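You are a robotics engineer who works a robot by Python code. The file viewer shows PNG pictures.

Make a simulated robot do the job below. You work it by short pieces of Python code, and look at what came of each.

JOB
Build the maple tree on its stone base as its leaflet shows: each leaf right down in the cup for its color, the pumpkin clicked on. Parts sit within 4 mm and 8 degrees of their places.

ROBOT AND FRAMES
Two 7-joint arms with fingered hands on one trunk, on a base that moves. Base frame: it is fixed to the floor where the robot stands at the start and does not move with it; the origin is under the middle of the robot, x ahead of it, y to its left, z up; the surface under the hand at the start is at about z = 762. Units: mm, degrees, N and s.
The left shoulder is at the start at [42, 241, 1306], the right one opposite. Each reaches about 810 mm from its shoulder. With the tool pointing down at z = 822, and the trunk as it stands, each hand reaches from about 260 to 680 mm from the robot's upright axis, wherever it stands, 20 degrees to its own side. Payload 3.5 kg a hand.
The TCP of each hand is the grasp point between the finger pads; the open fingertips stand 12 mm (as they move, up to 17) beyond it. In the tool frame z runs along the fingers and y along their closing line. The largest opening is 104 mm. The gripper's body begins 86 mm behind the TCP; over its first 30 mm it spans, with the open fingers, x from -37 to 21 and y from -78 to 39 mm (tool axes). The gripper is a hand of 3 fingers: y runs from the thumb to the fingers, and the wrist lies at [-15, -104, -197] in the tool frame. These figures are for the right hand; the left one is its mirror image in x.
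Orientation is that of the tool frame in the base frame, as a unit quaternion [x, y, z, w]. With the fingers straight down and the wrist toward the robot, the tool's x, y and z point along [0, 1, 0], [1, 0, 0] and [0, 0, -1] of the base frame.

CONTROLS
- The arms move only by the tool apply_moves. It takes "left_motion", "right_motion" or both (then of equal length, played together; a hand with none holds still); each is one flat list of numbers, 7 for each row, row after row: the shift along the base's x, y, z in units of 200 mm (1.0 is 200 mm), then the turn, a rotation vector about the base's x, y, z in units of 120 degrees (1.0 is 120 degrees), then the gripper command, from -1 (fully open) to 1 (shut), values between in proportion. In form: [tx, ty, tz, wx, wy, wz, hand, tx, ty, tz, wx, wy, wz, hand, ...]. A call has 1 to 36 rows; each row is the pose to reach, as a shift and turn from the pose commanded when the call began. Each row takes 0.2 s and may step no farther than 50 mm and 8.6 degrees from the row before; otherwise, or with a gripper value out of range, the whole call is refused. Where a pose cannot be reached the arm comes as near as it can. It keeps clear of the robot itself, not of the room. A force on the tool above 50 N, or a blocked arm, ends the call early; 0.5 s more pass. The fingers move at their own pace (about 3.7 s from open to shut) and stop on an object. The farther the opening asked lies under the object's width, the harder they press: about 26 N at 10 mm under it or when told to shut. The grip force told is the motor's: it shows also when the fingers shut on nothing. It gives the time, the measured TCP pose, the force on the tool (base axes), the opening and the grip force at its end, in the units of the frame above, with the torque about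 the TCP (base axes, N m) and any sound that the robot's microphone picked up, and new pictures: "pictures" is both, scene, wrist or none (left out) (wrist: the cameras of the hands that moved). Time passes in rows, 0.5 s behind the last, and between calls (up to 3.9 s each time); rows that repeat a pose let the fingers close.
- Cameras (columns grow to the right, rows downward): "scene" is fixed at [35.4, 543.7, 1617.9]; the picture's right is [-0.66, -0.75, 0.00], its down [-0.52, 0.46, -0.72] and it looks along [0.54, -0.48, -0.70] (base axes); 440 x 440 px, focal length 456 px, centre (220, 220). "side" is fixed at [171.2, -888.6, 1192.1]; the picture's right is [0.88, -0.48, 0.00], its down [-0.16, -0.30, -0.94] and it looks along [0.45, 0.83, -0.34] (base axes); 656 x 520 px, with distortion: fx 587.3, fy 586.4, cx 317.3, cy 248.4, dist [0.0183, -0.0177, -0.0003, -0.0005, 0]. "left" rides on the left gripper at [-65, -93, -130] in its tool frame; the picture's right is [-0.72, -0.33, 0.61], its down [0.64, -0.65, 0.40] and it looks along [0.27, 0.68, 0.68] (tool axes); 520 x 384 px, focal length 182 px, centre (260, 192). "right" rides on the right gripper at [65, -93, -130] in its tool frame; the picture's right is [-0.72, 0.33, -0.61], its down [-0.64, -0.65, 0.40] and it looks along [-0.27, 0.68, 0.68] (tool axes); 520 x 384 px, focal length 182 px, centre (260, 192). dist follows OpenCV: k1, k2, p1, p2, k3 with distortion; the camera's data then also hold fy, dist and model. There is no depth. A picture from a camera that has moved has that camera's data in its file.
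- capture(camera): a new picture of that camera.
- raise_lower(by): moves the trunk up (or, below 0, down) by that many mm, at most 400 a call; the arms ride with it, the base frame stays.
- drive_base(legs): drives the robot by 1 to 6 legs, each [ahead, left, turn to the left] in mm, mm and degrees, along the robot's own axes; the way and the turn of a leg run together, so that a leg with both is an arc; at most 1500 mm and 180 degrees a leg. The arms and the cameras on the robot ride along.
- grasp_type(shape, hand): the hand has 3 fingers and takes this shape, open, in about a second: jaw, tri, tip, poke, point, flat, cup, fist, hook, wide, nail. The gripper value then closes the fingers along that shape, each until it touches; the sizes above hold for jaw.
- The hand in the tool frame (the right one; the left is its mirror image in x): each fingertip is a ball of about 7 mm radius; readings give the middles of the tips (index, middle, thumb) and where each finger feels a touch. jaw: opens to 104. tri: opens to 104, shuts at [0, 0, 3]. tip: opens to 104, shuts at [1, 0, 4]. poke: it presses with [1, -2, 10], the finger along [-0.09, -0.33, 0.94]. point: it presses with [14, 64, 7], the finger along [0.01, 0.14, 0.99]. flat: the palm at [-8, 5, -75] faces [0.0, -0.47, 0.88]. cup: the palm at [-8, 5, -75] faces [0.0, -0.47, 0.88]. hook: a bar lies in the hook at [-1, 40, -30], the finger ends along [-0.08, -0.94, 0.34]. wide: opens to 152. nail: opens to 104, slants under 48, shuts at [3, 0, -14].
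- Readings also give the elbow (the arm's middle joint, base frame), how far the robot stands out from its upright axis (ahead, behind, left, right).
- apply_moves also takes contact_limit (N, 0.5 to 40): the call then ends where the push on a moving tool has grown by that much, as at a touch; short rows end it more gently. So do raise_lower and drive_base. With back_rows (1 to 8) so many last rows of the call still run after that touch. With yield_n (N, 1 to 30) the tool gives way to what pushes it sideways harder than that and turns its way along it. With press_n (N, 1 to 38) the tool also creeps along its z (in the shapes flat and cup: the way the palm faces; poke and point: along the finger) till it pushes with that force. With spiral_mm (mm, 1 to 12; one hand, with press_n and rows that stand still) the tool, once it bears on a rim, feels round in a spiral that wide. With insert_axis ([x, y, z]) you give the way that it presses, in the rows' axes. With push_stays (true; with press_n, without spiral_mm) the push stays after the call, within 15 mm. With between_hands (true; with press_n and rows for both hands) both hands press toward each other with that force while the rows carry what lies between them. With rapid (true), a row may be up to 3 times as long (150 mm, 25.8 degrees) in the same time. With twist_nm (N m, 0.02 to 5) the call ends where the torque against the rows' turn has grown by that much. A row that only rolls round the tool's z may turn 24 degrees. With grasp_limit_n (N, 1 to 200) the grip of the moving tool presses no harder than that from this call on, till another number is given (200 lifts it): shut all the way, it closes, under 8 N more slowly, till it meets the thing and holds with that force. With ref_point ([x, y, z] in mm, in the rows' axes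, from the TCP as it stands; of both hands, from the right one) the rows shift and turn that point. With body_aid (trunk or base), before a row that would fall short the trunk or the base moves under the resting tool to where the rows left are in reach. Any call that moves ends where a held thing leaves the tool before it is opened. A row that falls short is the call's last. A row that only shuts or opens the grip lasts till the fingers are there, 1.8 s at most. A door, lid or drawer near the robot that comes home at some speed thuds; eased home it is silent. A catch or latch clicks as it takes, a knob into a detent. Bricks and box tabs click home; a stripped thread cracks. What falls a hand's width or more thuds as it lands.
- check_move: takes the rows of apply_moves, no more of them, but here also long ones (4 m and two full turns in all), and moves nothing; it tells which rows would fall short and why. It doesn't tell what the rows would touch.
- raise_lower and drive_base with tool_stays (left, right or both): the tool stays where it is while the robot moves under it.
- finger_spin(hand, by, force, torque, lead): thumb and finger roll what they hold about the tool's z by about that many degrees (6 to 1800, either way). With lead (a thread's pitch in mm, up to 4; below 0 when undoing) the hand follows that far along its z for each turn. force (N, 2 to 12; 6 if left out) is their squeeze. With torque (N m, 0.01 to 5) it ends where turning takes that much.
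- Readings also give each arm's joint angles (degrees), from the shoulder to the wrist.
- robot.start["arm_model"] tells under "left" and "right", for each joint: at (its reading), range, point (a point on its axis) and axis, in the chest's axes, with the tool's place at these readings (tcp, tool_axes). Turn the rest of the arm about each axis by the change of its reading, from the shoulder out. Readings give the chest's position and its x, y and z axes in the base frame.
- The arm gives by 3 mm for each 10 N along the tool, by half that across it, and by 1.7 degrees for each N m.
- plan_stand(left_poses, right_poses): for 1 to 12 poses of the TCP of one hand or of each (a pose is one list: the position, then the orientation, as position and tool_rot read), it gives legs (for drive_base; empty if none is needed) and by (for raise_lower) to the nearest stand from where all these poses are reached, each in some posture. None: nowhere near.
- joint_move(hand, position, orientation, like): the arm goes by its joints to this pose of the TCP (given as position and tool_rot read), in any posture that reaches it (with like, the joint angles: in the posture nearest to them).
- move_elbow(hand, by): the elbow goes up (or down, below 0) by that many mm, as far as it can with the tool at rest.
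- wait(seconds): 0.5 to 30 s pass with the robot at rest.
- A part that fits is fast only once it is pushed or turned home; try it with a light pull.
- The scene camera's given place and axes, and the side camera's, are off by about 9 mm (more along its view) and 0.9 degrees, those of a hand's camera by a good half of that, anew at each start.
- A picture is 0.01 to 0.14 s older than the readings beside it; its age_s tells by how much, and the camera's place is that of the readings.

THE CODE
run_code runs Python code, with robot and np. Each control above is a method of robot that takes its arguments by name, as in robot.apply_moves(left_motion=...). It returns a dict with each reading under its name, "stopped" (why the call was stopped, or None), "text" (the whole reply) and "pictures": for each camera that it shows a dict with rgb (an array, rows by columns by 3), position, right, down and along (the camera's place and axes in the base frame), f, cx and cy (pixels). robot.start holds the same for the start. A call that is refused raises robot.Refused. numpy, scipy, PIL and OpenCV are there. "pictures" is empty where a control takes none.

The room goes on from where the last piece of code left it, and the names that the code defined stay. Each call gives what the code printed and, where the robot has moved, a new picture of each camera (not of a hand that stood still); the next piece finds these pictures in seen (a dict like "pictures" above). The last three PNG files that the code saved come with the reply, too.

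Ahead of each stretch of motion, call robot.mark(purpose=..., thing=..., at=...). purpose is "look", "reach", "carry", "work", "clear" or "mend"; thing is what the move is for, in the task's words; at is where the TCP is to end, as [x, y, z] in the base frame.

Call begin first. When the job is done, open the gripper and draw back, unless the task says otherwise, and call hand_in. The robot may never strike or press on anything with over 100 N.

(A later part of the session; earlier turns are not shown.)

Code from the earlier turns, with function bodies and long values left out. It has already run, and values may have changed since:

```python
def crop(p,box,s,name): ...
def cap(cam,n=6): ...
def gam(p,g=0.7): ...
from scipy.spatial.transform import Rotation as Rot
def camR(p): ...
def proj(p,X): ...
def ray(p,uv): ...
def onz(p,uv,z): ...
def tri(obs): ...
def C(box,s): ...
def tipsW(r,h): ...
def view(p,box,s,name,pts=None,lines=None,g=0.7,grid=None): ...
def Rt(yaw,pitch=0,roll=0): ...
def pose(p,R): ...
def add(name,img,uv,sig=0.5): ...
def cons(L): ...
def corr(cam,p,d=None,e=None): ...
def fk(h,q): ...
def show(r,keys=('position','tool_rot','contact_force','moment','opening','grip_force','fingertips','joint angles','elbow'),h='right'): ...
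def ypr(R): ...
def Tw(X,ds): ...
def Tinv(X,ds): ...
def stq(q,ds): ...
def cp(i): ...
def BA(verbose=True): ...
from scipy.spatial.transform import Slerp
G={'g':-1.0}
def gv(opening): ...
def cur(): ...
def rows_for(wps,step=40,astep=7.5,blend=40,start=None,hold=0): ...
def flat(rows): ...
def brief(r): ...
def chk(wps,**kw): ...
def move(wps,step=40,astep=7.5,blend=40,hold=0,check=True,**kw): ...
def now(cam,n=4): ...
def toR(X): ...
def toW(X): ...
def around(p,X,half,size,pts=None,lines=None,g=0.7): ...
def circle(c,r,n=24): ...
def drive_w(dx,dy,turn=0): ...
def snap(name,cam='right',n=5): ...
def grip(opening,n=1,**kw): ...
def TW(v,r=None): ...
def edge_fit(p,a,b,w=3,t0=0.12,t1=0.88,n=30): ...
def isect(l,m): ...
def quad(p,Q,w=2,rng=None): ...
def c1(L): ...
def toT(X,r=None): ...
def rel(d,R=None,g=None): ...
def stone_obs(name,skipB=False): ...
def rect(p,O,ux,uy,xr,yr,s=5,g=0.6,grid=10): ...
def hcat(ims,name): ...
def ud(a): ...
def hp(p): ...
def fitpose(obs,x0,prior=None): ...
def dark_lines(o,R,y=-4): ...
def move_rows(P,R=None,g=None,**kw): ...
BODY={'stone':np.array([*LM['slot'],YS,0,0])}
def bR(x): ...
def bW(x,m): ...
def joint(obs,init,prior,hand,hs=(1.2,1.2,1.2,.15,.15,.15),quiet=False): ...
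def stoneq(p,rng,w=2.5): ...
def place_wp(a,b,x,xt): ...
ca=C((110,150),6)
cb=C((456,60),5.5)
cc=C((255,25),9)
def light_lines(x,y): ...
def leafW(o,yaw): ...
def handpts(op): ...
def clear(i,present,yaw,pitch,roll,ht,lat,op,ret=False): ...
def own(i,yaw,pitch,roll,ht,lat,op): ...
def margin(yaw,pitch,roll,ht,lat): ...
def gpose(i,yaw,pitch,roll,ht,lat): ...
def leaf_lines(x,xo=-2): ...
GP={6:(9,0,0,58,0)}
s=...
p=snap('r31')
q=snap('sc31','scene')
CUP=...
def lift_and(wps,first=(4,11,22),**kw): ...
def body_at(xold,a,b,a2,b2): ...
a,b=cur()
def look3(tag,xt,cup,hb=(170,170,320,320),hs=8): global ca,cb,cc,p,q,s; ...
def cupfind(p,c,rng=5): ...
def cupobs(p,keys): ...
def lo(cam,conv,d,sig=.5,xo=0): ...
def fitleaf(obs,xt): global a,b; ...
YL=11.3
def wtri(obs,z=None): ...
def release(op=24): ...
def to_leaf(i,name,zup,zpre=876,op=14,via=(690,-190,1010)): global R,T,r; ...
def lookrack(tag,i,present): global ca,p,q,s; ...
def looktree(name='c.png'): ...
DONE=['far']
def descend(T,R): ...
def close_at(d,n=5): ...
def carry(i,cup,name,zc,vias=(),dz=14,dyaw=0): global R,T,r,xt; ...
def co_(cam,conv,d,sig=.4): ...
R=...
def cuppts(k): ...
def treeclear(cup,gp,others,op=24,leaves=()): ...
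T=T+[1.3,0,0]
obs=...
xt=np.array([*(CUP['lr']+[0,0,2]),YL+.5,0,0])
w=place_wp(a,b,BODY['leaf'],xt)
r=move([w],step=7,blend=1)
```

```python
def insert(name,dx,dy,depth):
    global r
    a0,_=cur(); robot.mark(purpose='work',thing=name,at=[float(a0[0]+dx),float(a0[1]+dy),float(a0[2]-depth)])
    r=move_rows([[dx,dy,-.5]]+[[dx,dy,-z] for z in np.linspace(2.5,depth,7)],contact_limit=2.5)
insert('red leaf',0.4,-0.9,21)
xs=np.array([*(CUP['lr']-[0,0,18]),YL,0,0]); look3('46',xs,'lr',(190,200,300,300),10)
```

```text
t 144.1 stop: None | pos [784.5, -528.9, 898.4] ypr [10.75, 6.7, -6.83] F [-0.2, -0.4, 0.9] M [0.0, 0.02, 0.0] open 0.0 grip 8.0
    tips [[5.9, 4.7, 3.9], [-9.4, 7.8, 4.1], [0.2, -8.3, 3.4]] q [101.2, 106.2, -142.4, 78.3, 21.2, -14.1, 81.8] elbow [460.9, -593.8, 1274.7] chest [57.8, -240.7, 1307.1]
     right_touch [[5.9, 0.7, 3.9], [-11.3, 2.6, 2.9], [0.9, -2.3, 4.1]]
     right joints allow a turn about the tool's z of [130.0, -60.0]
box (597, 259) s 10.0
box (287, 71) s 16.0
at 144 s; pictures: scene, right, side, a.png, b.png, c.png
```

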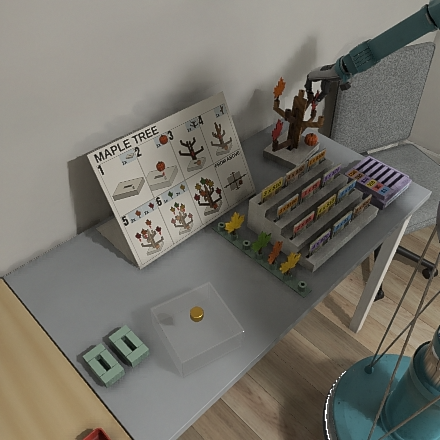

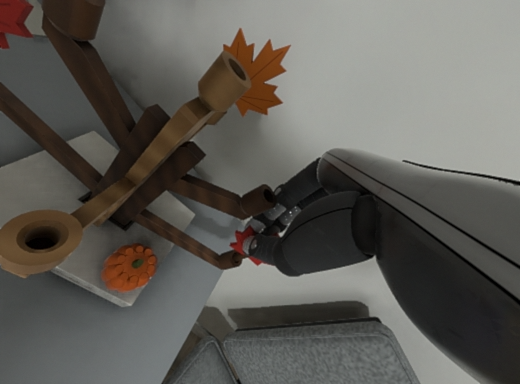

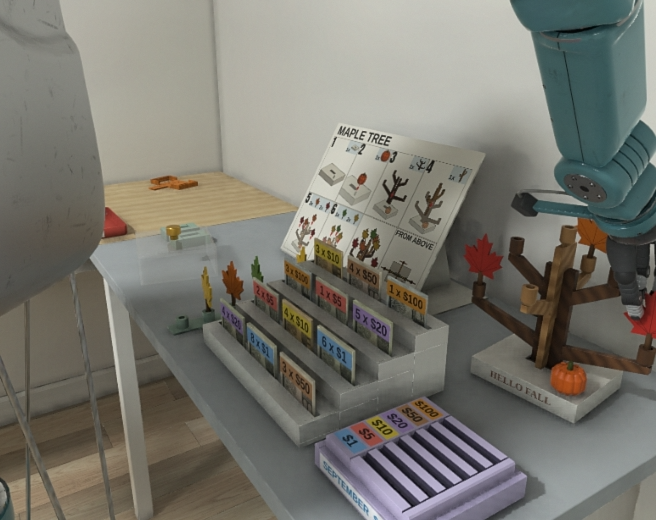

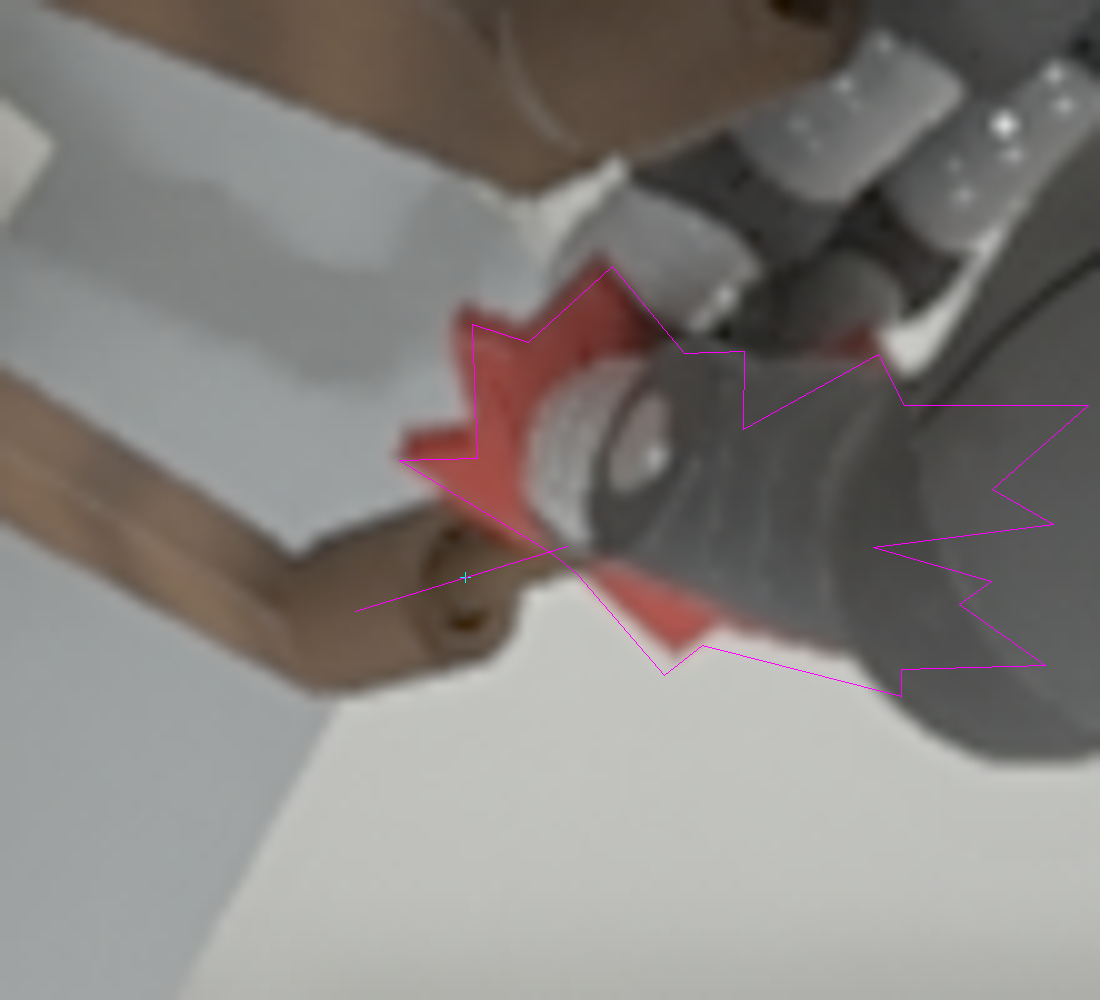

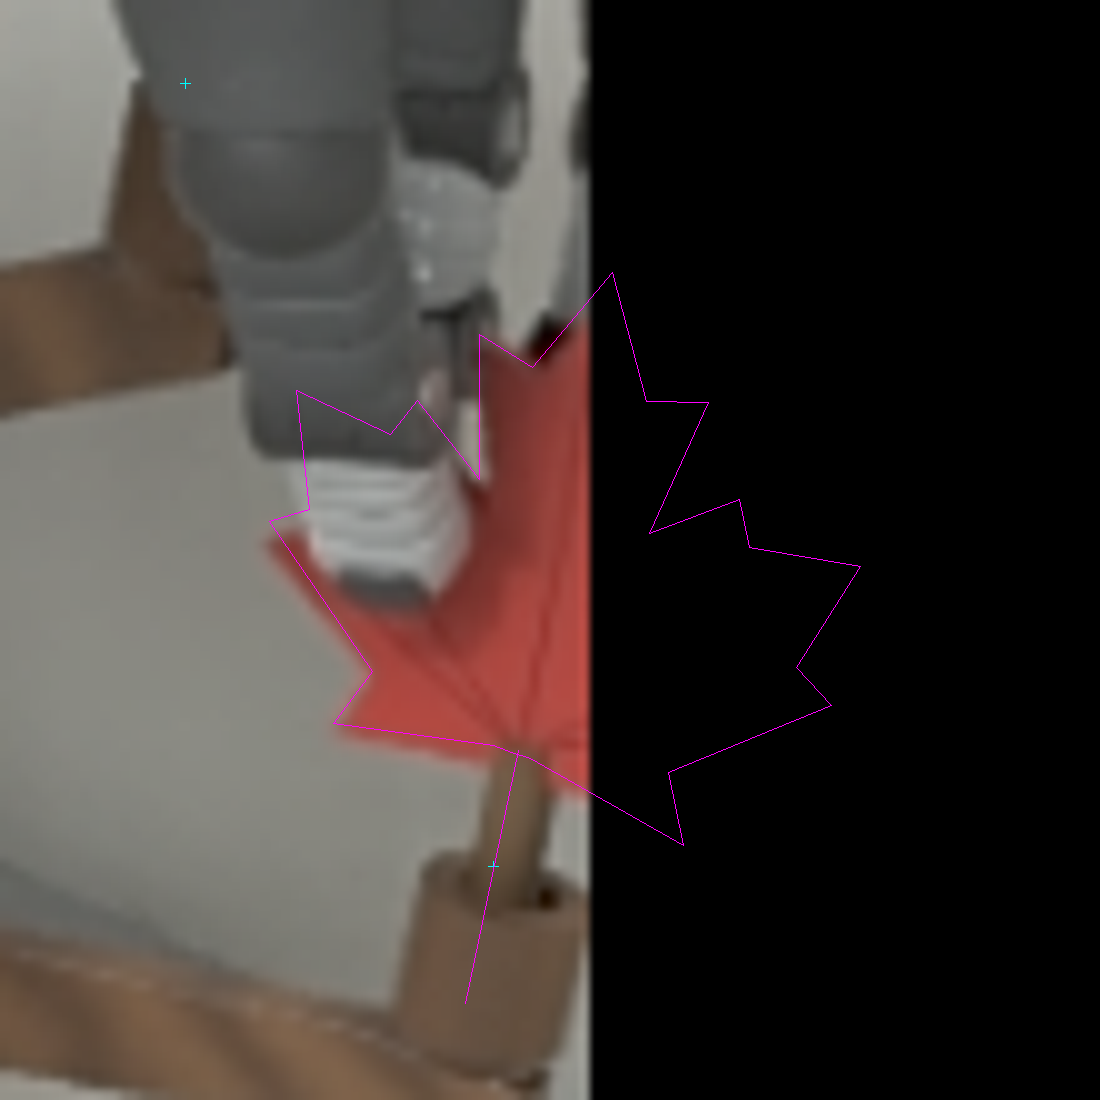

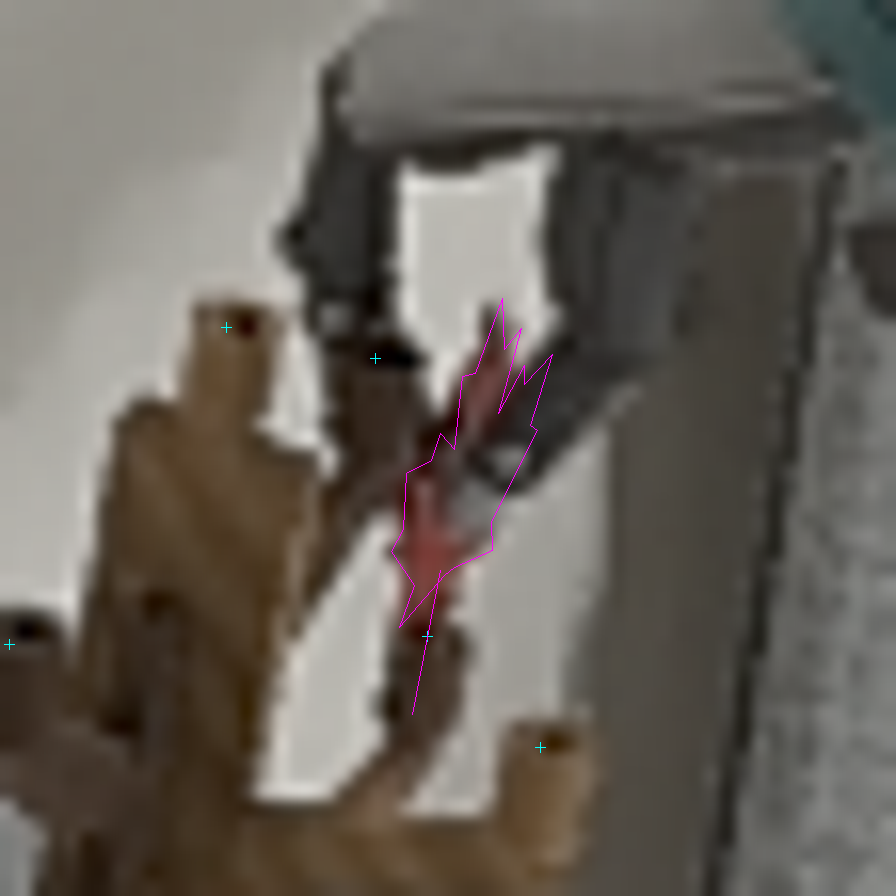

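```python
def let_go(name,dz=2,op=24):
    global r
    a0,_=cur(); robot.mark(purpose='clear',thing=name,at=[float(a0[0]),float(a0[1]),float(a0[2]+dz)])
    g=gv(op); r=robot.apply_moves(right_motion=[0,0,dz/200,0,0,0,G['g'], 0,0,dz/200,0,0,0,g]); G['g']=g; brief(r); assert 'right_touch' not in r and r['right_opening']>op-8,'still touching'
def to_leaf(i,name,zup,zpre=876,op=14,vias=()):
    global T,R,r
    T,R=gpose(i,*GP[i]); T=toR(T); a,b=cur()
    robot.mark(purpose='reach',thing=name,at=[float(x) for x in T])
    sl_=Slerp([0,len(vias)],Rot.concatenate([b,R]))
    r=move([([a[0],a[1],zup],None,None)]+[(v,sl_(j+1),gv(op)) for j,v in enumerate(vias)]+[([T[0],T[1],945],None,None),([T[0],T[1],zpre],None,None)],step=42,blend=28)
print([k for k in r if 'open' in k])
let_go('red leaf',2)
look3('47',xs,'lr',(190,200,300,300),10)
```

```text
['left_opening', 'right_opening']
t 145.7 stop: None | pos [784.2, -528.8, 900.4] ypr [10.75, 6.7, -6.83] F [-0.2, -0.6, -0.4] M [0.0, 0.0, 0.0] open 23.2 grip 0.0
    tips [[6.3, 18.5, 4.4], [-10.9, 19.1, 4.3], [-0.5, -19.9, 3.0]] q [100.0, 106.2, -141.2, 78.6, 21.8, -14.1, 81.4] elbow [462.2, -597.0, 1273.9] chest [57.9, -240.7, 1307.1]
     right joints allow a turn about the tool's z of [130.0, -60.0]
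box (597, 259) s 10.0
box (287, 71) s 16.0
at 146 s; pictures: scene, right, side, a.png, b.png, c.png
```

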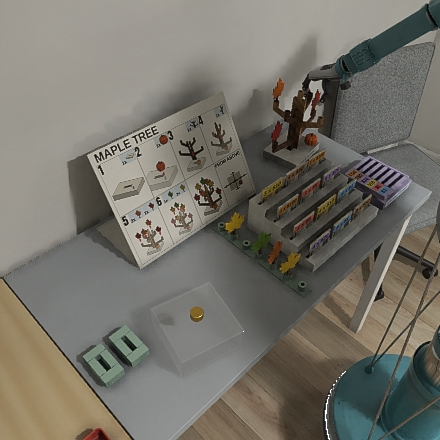

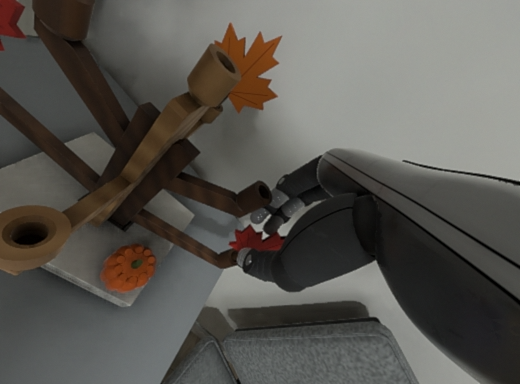

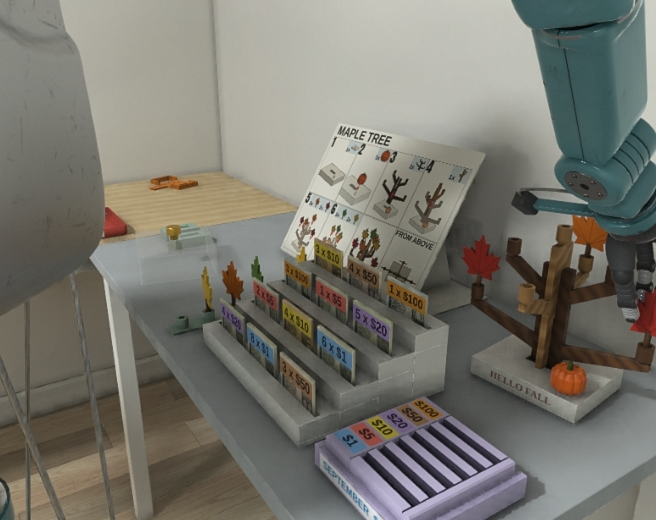

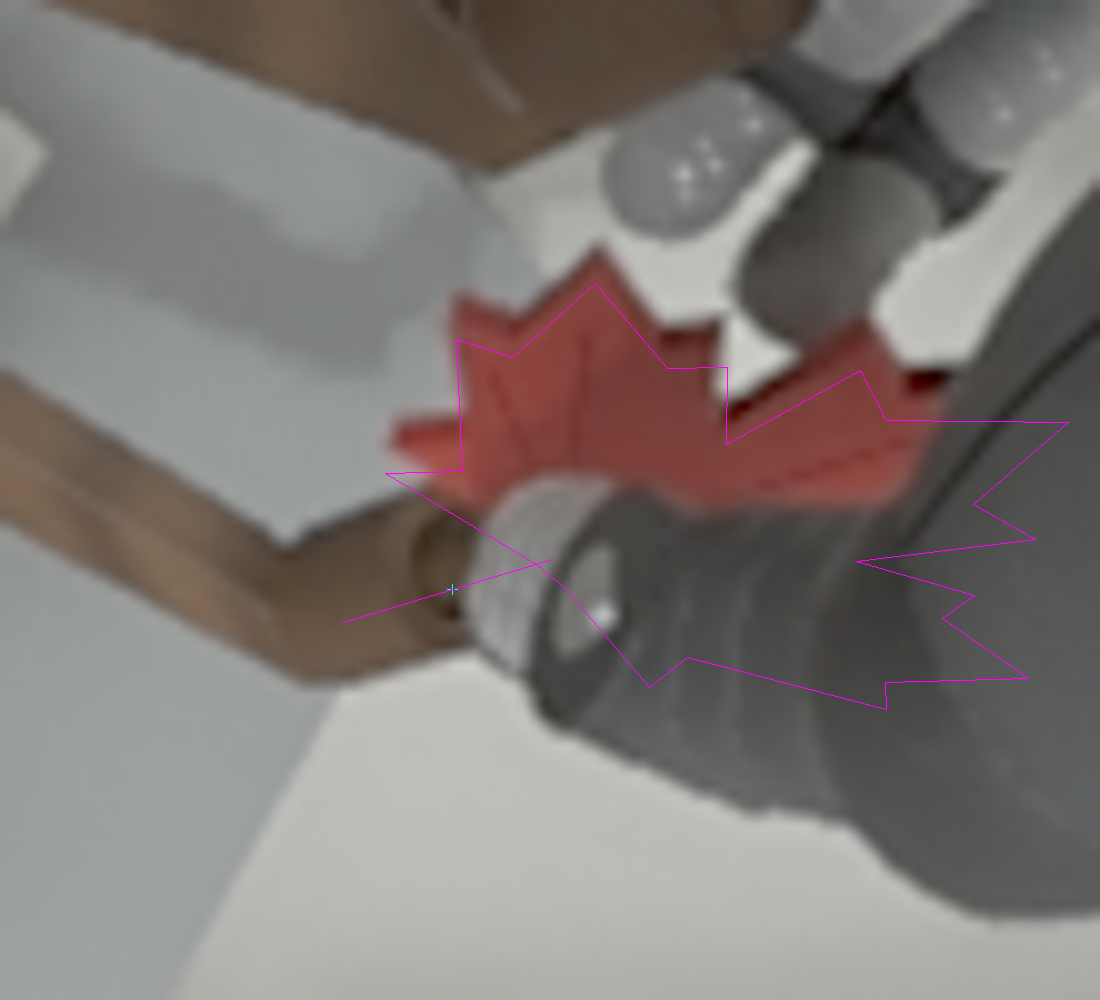

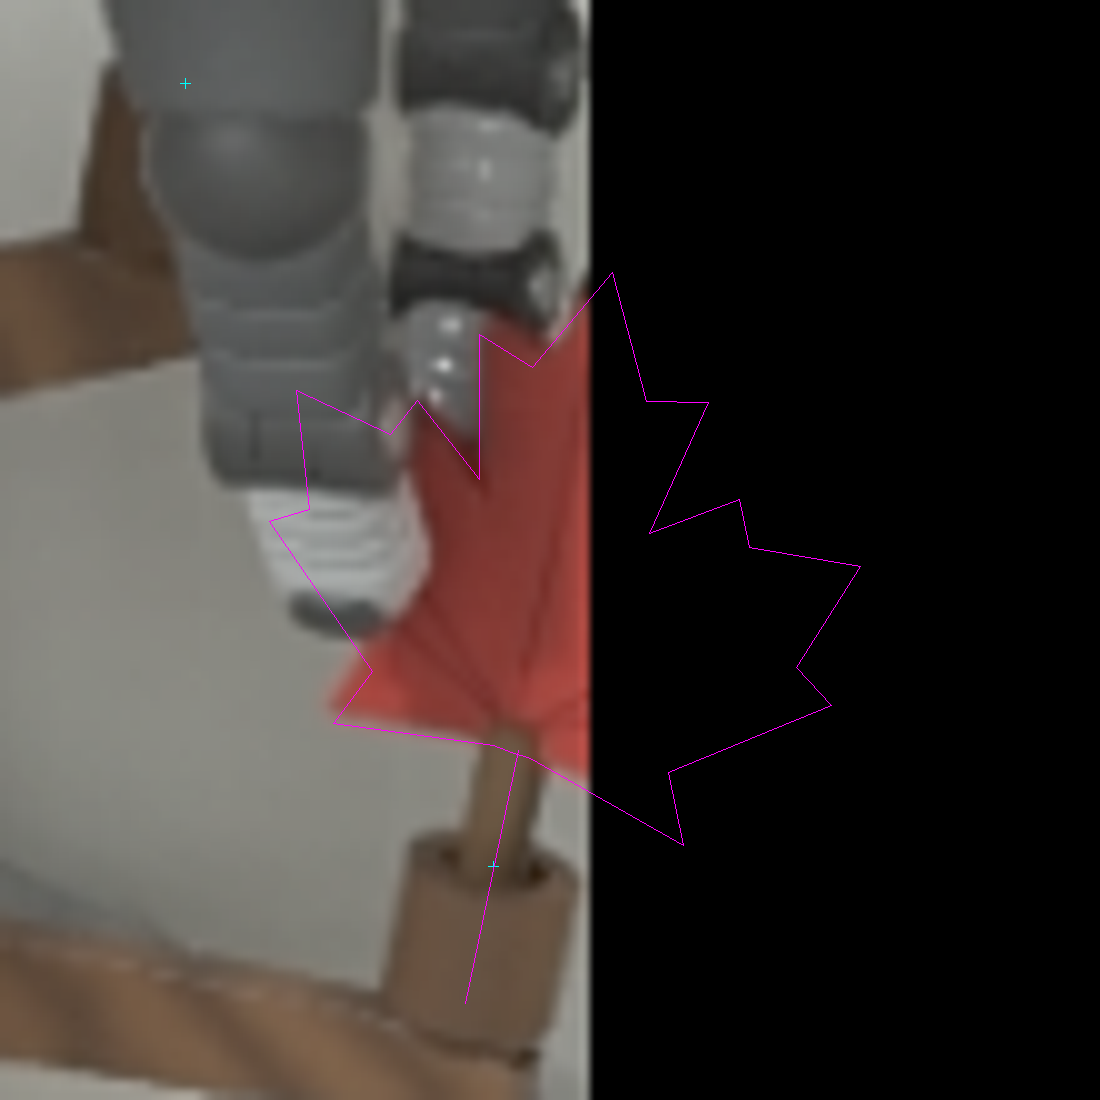

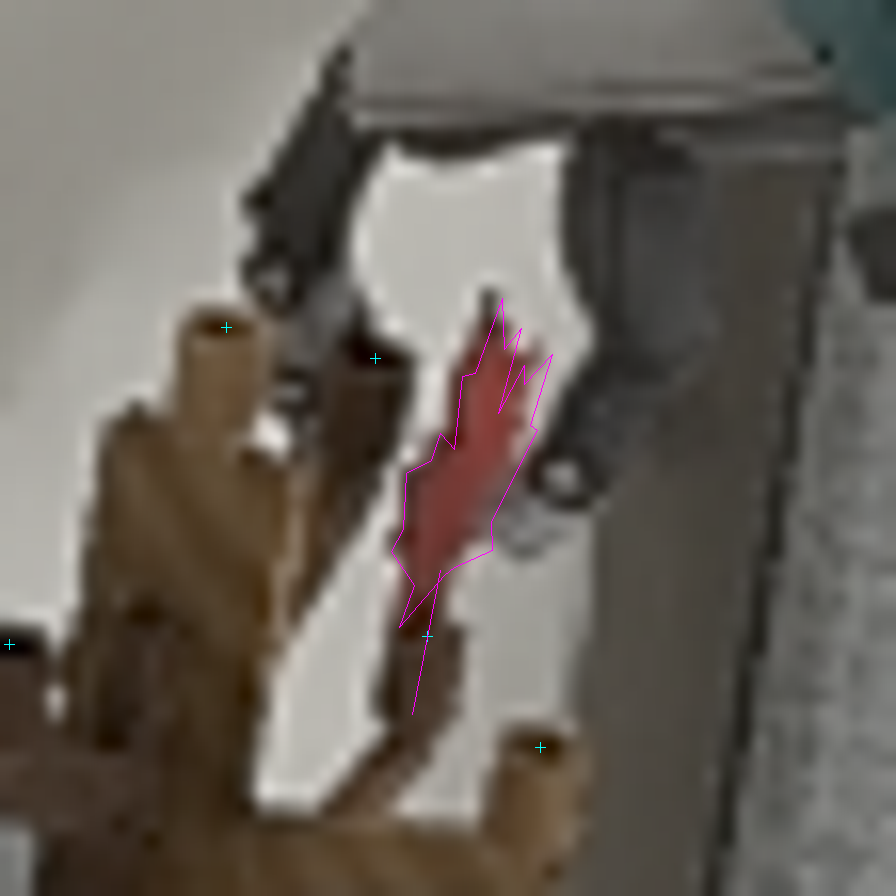

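```python
DONE.append('lr'); GP[2]=(9,5,-15,60,12)
to_leaf(2,'orange leaf',985,vias=[(690,-470,985),(610,-220,965)])
print(T,ypr(R))
lookrack('48',2,[1,2,3,5]); looktree()
```

```text
t 150.1 stop: None | pos [469.5, -24.5, 874.6] ypr [9.54, 4.63, -15.23] F [0.3, -0.1, 0.4] M [-0.02, 0.05, 0.01] open 11.2 grip 0.1
    tips [[5.8, 14.2, 4.8], [-11.2, 14.0, 3.9], [-0.4, -14.4, 3.6]] q [71.8, 21.5, -110.0, 91.9, 40.1, -99.9, 122.6] elbow [490.0, -206.5, 1192.2] chest [59.0, -240.5, 1308.4]
     right joints allow a turn about the tool's z of [90.0, -100.0]
[469.8 -24.8 817.4] [9.0, 5.0, -15.0]
box (235, 208) s 8.0
box (181, 224) s 6.4
at 150 s; pictures: scene, right, side, a.png, b.png, c.png
```

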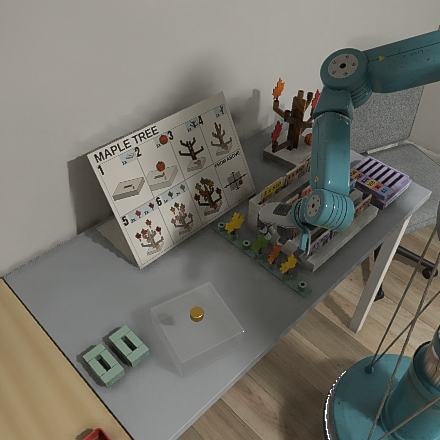

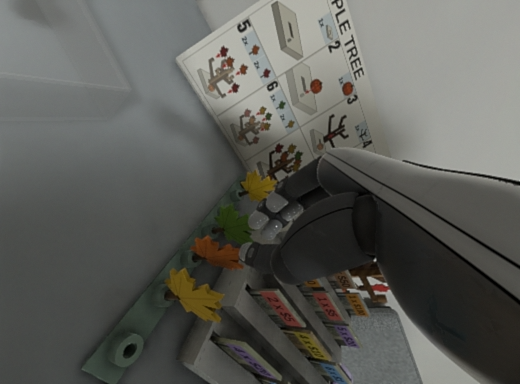

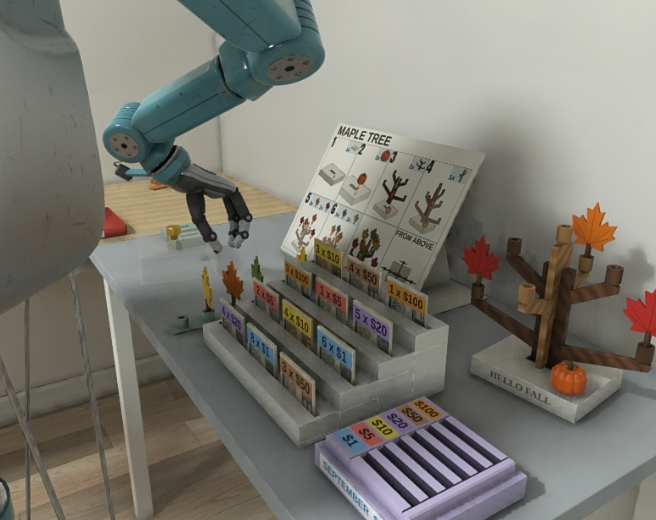

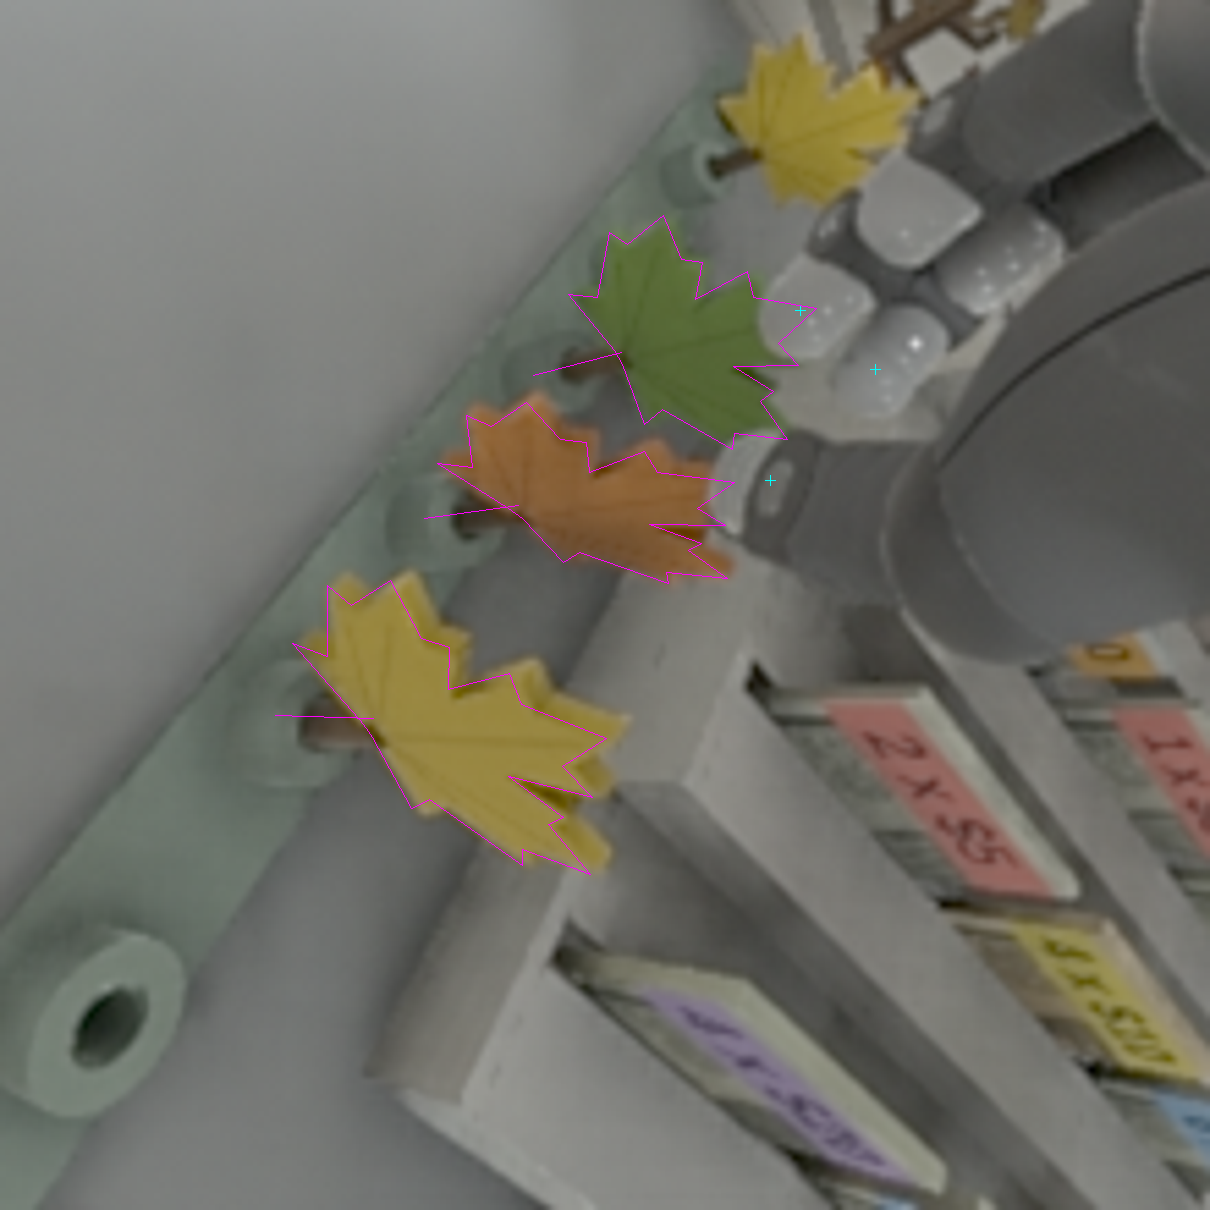

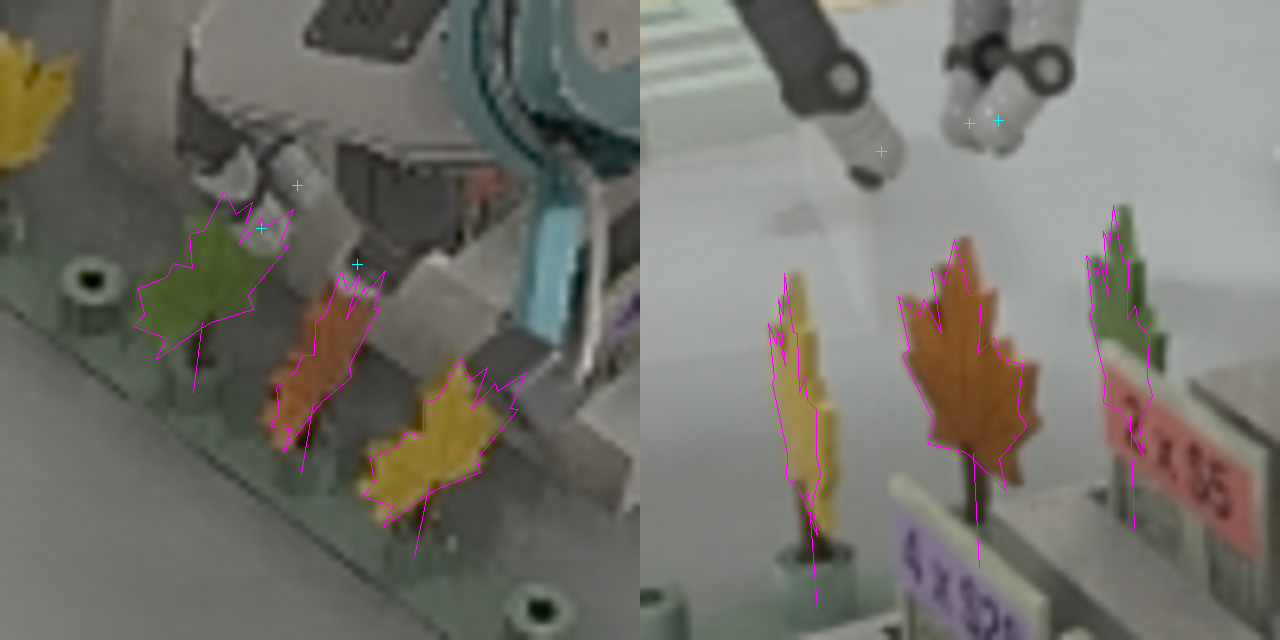

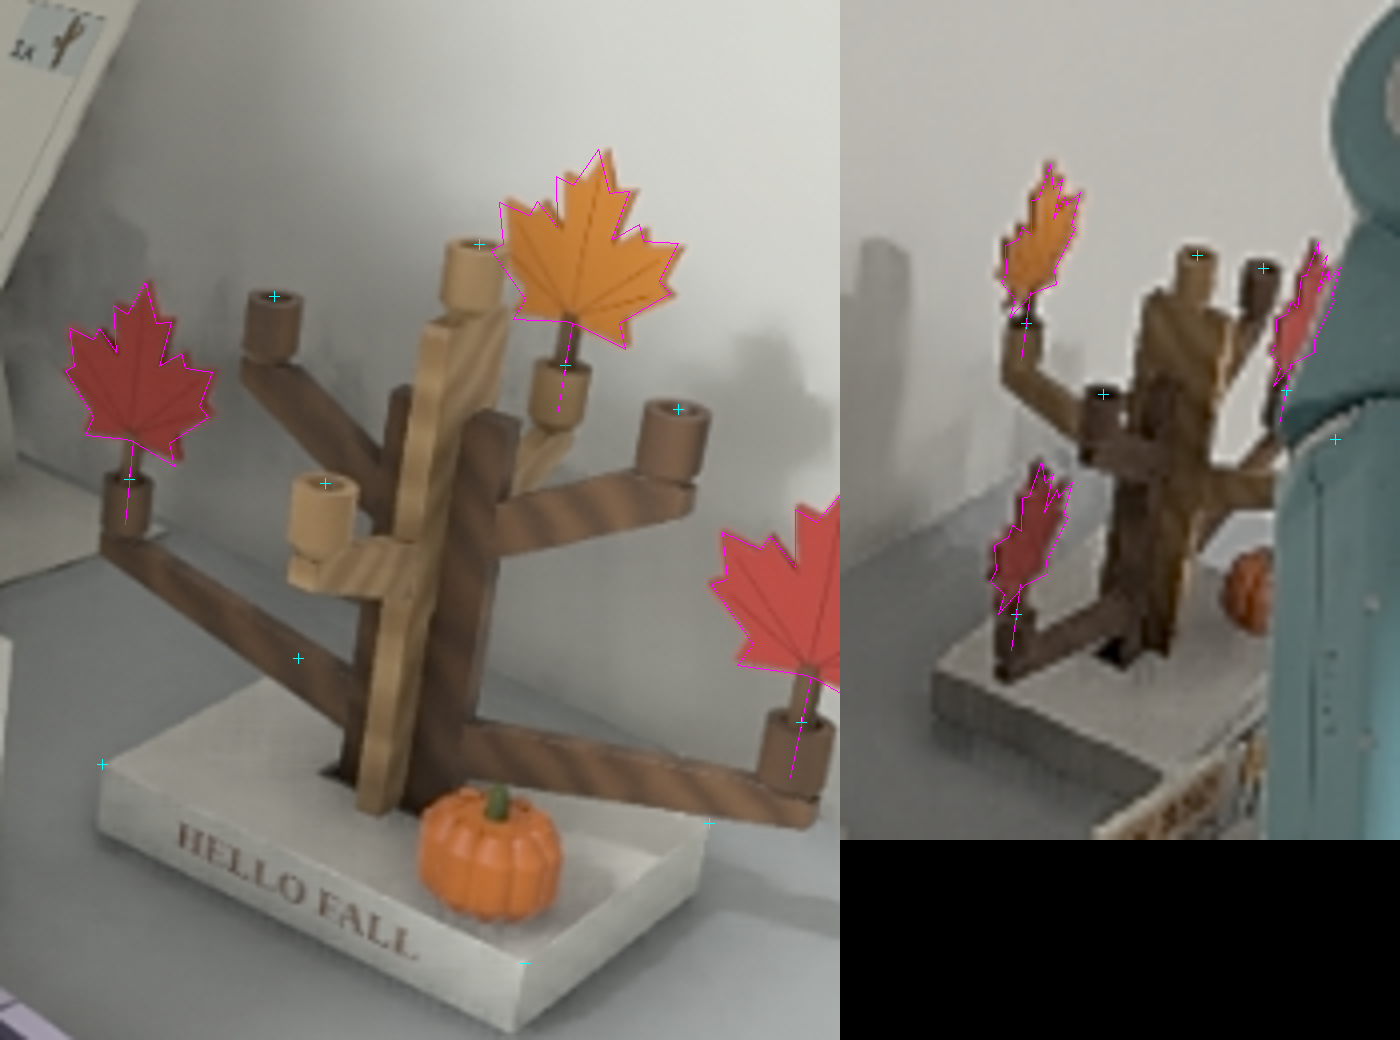

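```python
T=T+[0.3,0,0]
r=descend(T,R); print(T)
lookrack('49',2,[1,2,3,5])
```

```text
t 153.0 stop: None | pos [470.4, -25.0, 818.3] ypr [8.93, 5.06, -14.92] F [0.4, -0.9, 0.0] M [0.0, 0.03, 0.01] open 11.2 grip 0.1
    tips [[5.8, 14.2, 4.8], [-11.2, 14.0, 3.9], [-0.4, -14.4, 3.6]] q [66.1, 17.6, -112.6, 81.1, 36.7, -93.2, 123.6] elbow [468.3, -205.0, 1161.2] chest [59.0, -240.6, 1308.7]
     right joints allow a turn about the tool's z of [60.0, -90.0]
[470.1 -24.8 817.4]
box (235, 208) s 8.0
box (181, 224) s 6.4
at 153 s; pictures: scene, right, side, a.png, b.png
```

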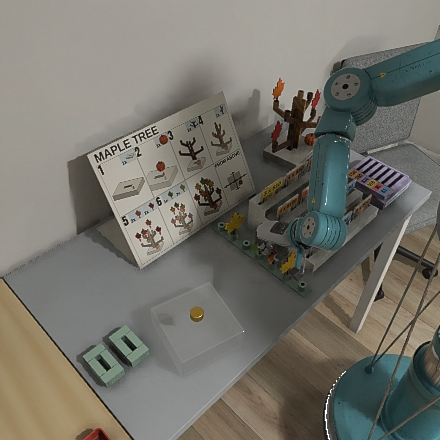

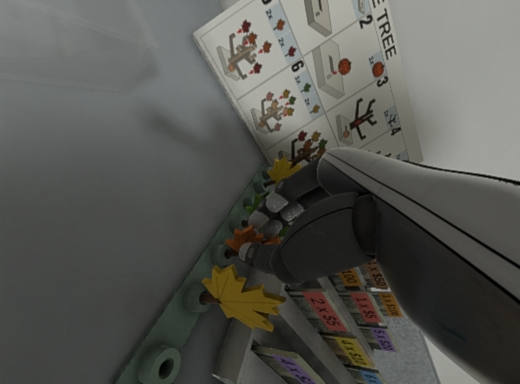

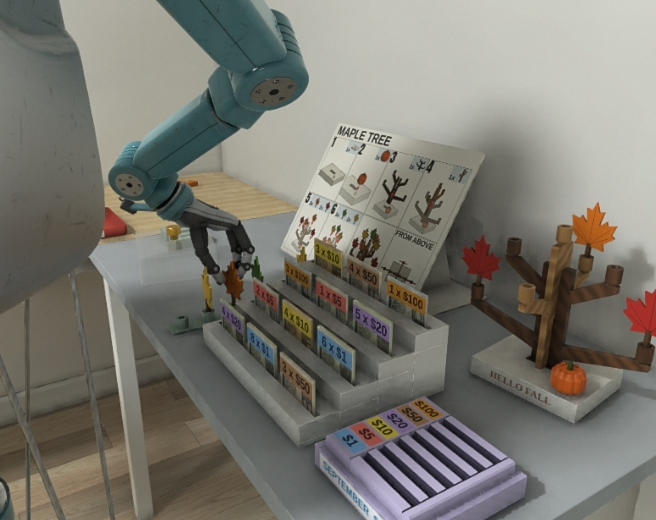

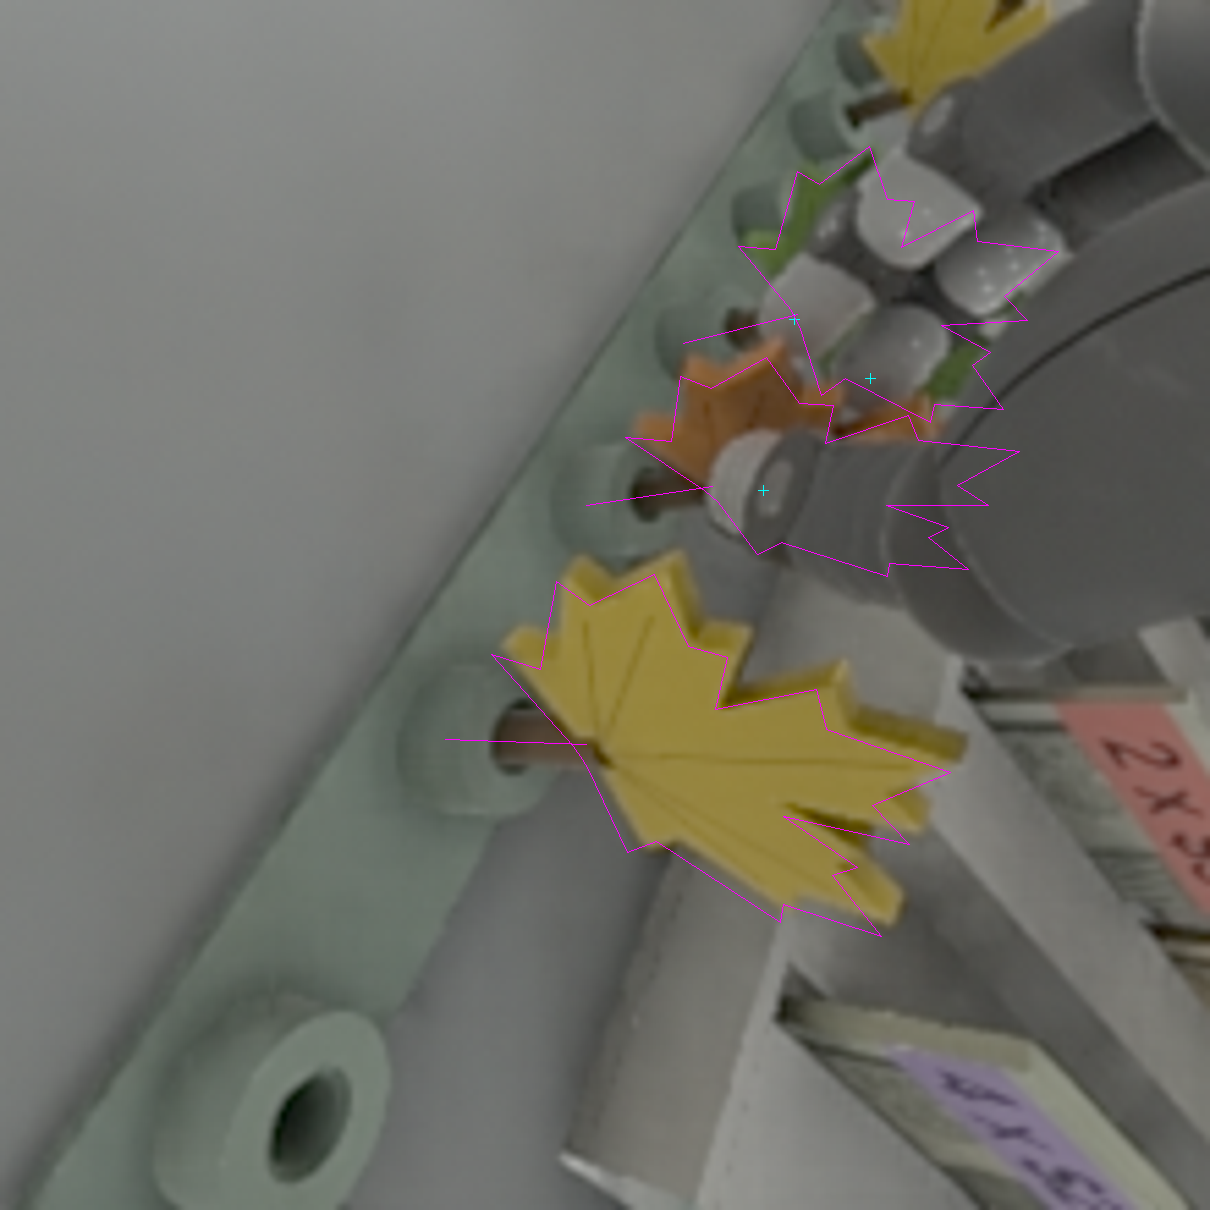

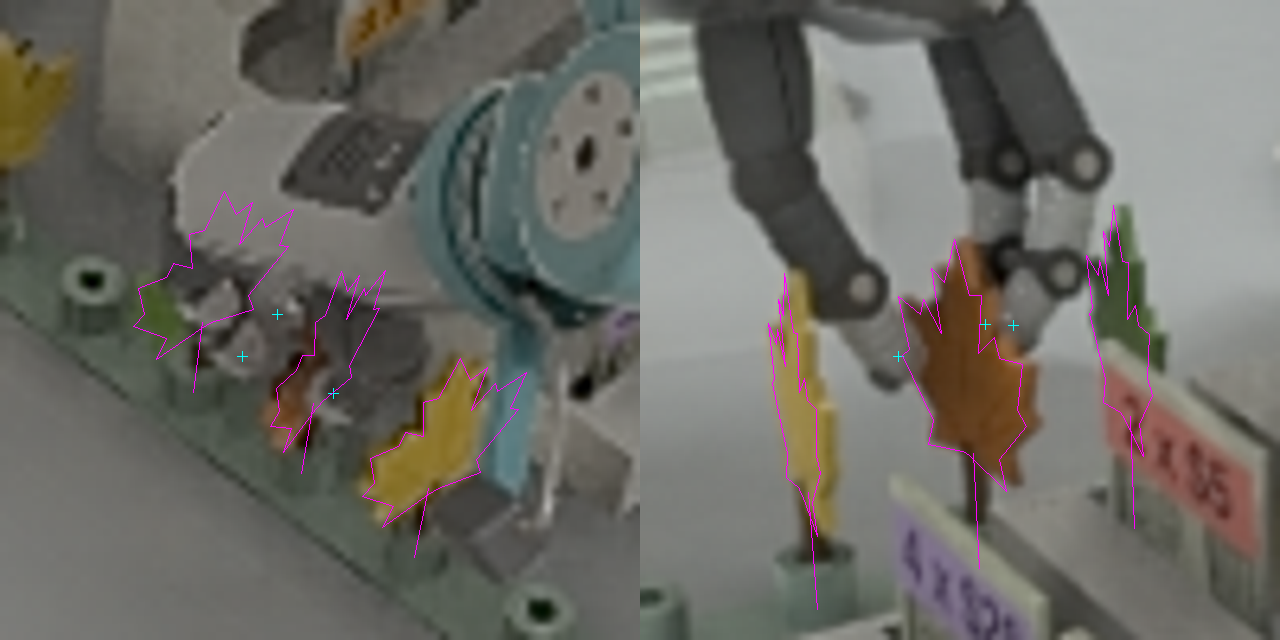

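```python
r=close_at([0.3,0,0]); assert len(r['right_touch'])==3 and all(t is not None for t in r['right_touch'])
carry(2,'near','orange leaf',1012,vias=[(630,-220,1000)])
look3('50',xt,'near',(190,200,300,300),10)
```

```text
t 154.4 stop: None | pos [470.5, -24.9, 818.6] ypr [8.94, 5.15, -14.84] F [-0.4, 0.9, -0.9] M [0.0, -0.02, 0.01] open 0.0 grip 8.2
    tips [[6.3, 7.2, 4.0], [-11.3, 7.2, 4.5], [0.3, -6.4, 2.9]] q [66.1, 17.7, -112.6, 81.2, 36.7, -93.3, 123.6] elbow [471.1, -199.0, 1162.7] chest [59.0, -240.6, 1308.7]
     left_mean force [0.21, -0.04, 0.12]
     right_mean force [0.01, 0.01, -0.03]
     right_touch [[6.5, 2.5, 3.2], [-9.9, 2.4, 3.4], [-0.6, -1.8, 3.7]]
     right joints allow a turn about the tool's z of [60.0, -90.0]
[ 689.6 -432.5  990.2] [12.8, 5.15, -14.84]
t 158.9 stop: None | pos [689.2, -433.8, 990.9] ypr [12.48, 5.3, -14.65] F [0.2, -0.3, -0.2] M [0.02, -0.01, -0.03] open 0.0 grip 7.8
    tips [[6.3, 7.2, 4.0], [-9.9, 8.8, 4.5], [0.3, -6.4, 2.9]] q [94.7, 118.1, -119.1, 121.7, 24.2, -56.0, 68.5] elbow [415.4, -631.8, 1294.6] chest [58.8, -240.8, 1308.7]
     right_touch [[6.3, 3.0, 2.8], [-10.2, 2.4, 2.8], [-0.1, -2.1, 3.1]]
     right joints allow a turn about the tool's z of [110.0, -40.0]
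box (476, 199) s 10.0
box (295, 77) s 16.0
at 159 s; pictures: scene, right, side, a.png, b.png, c.png
```

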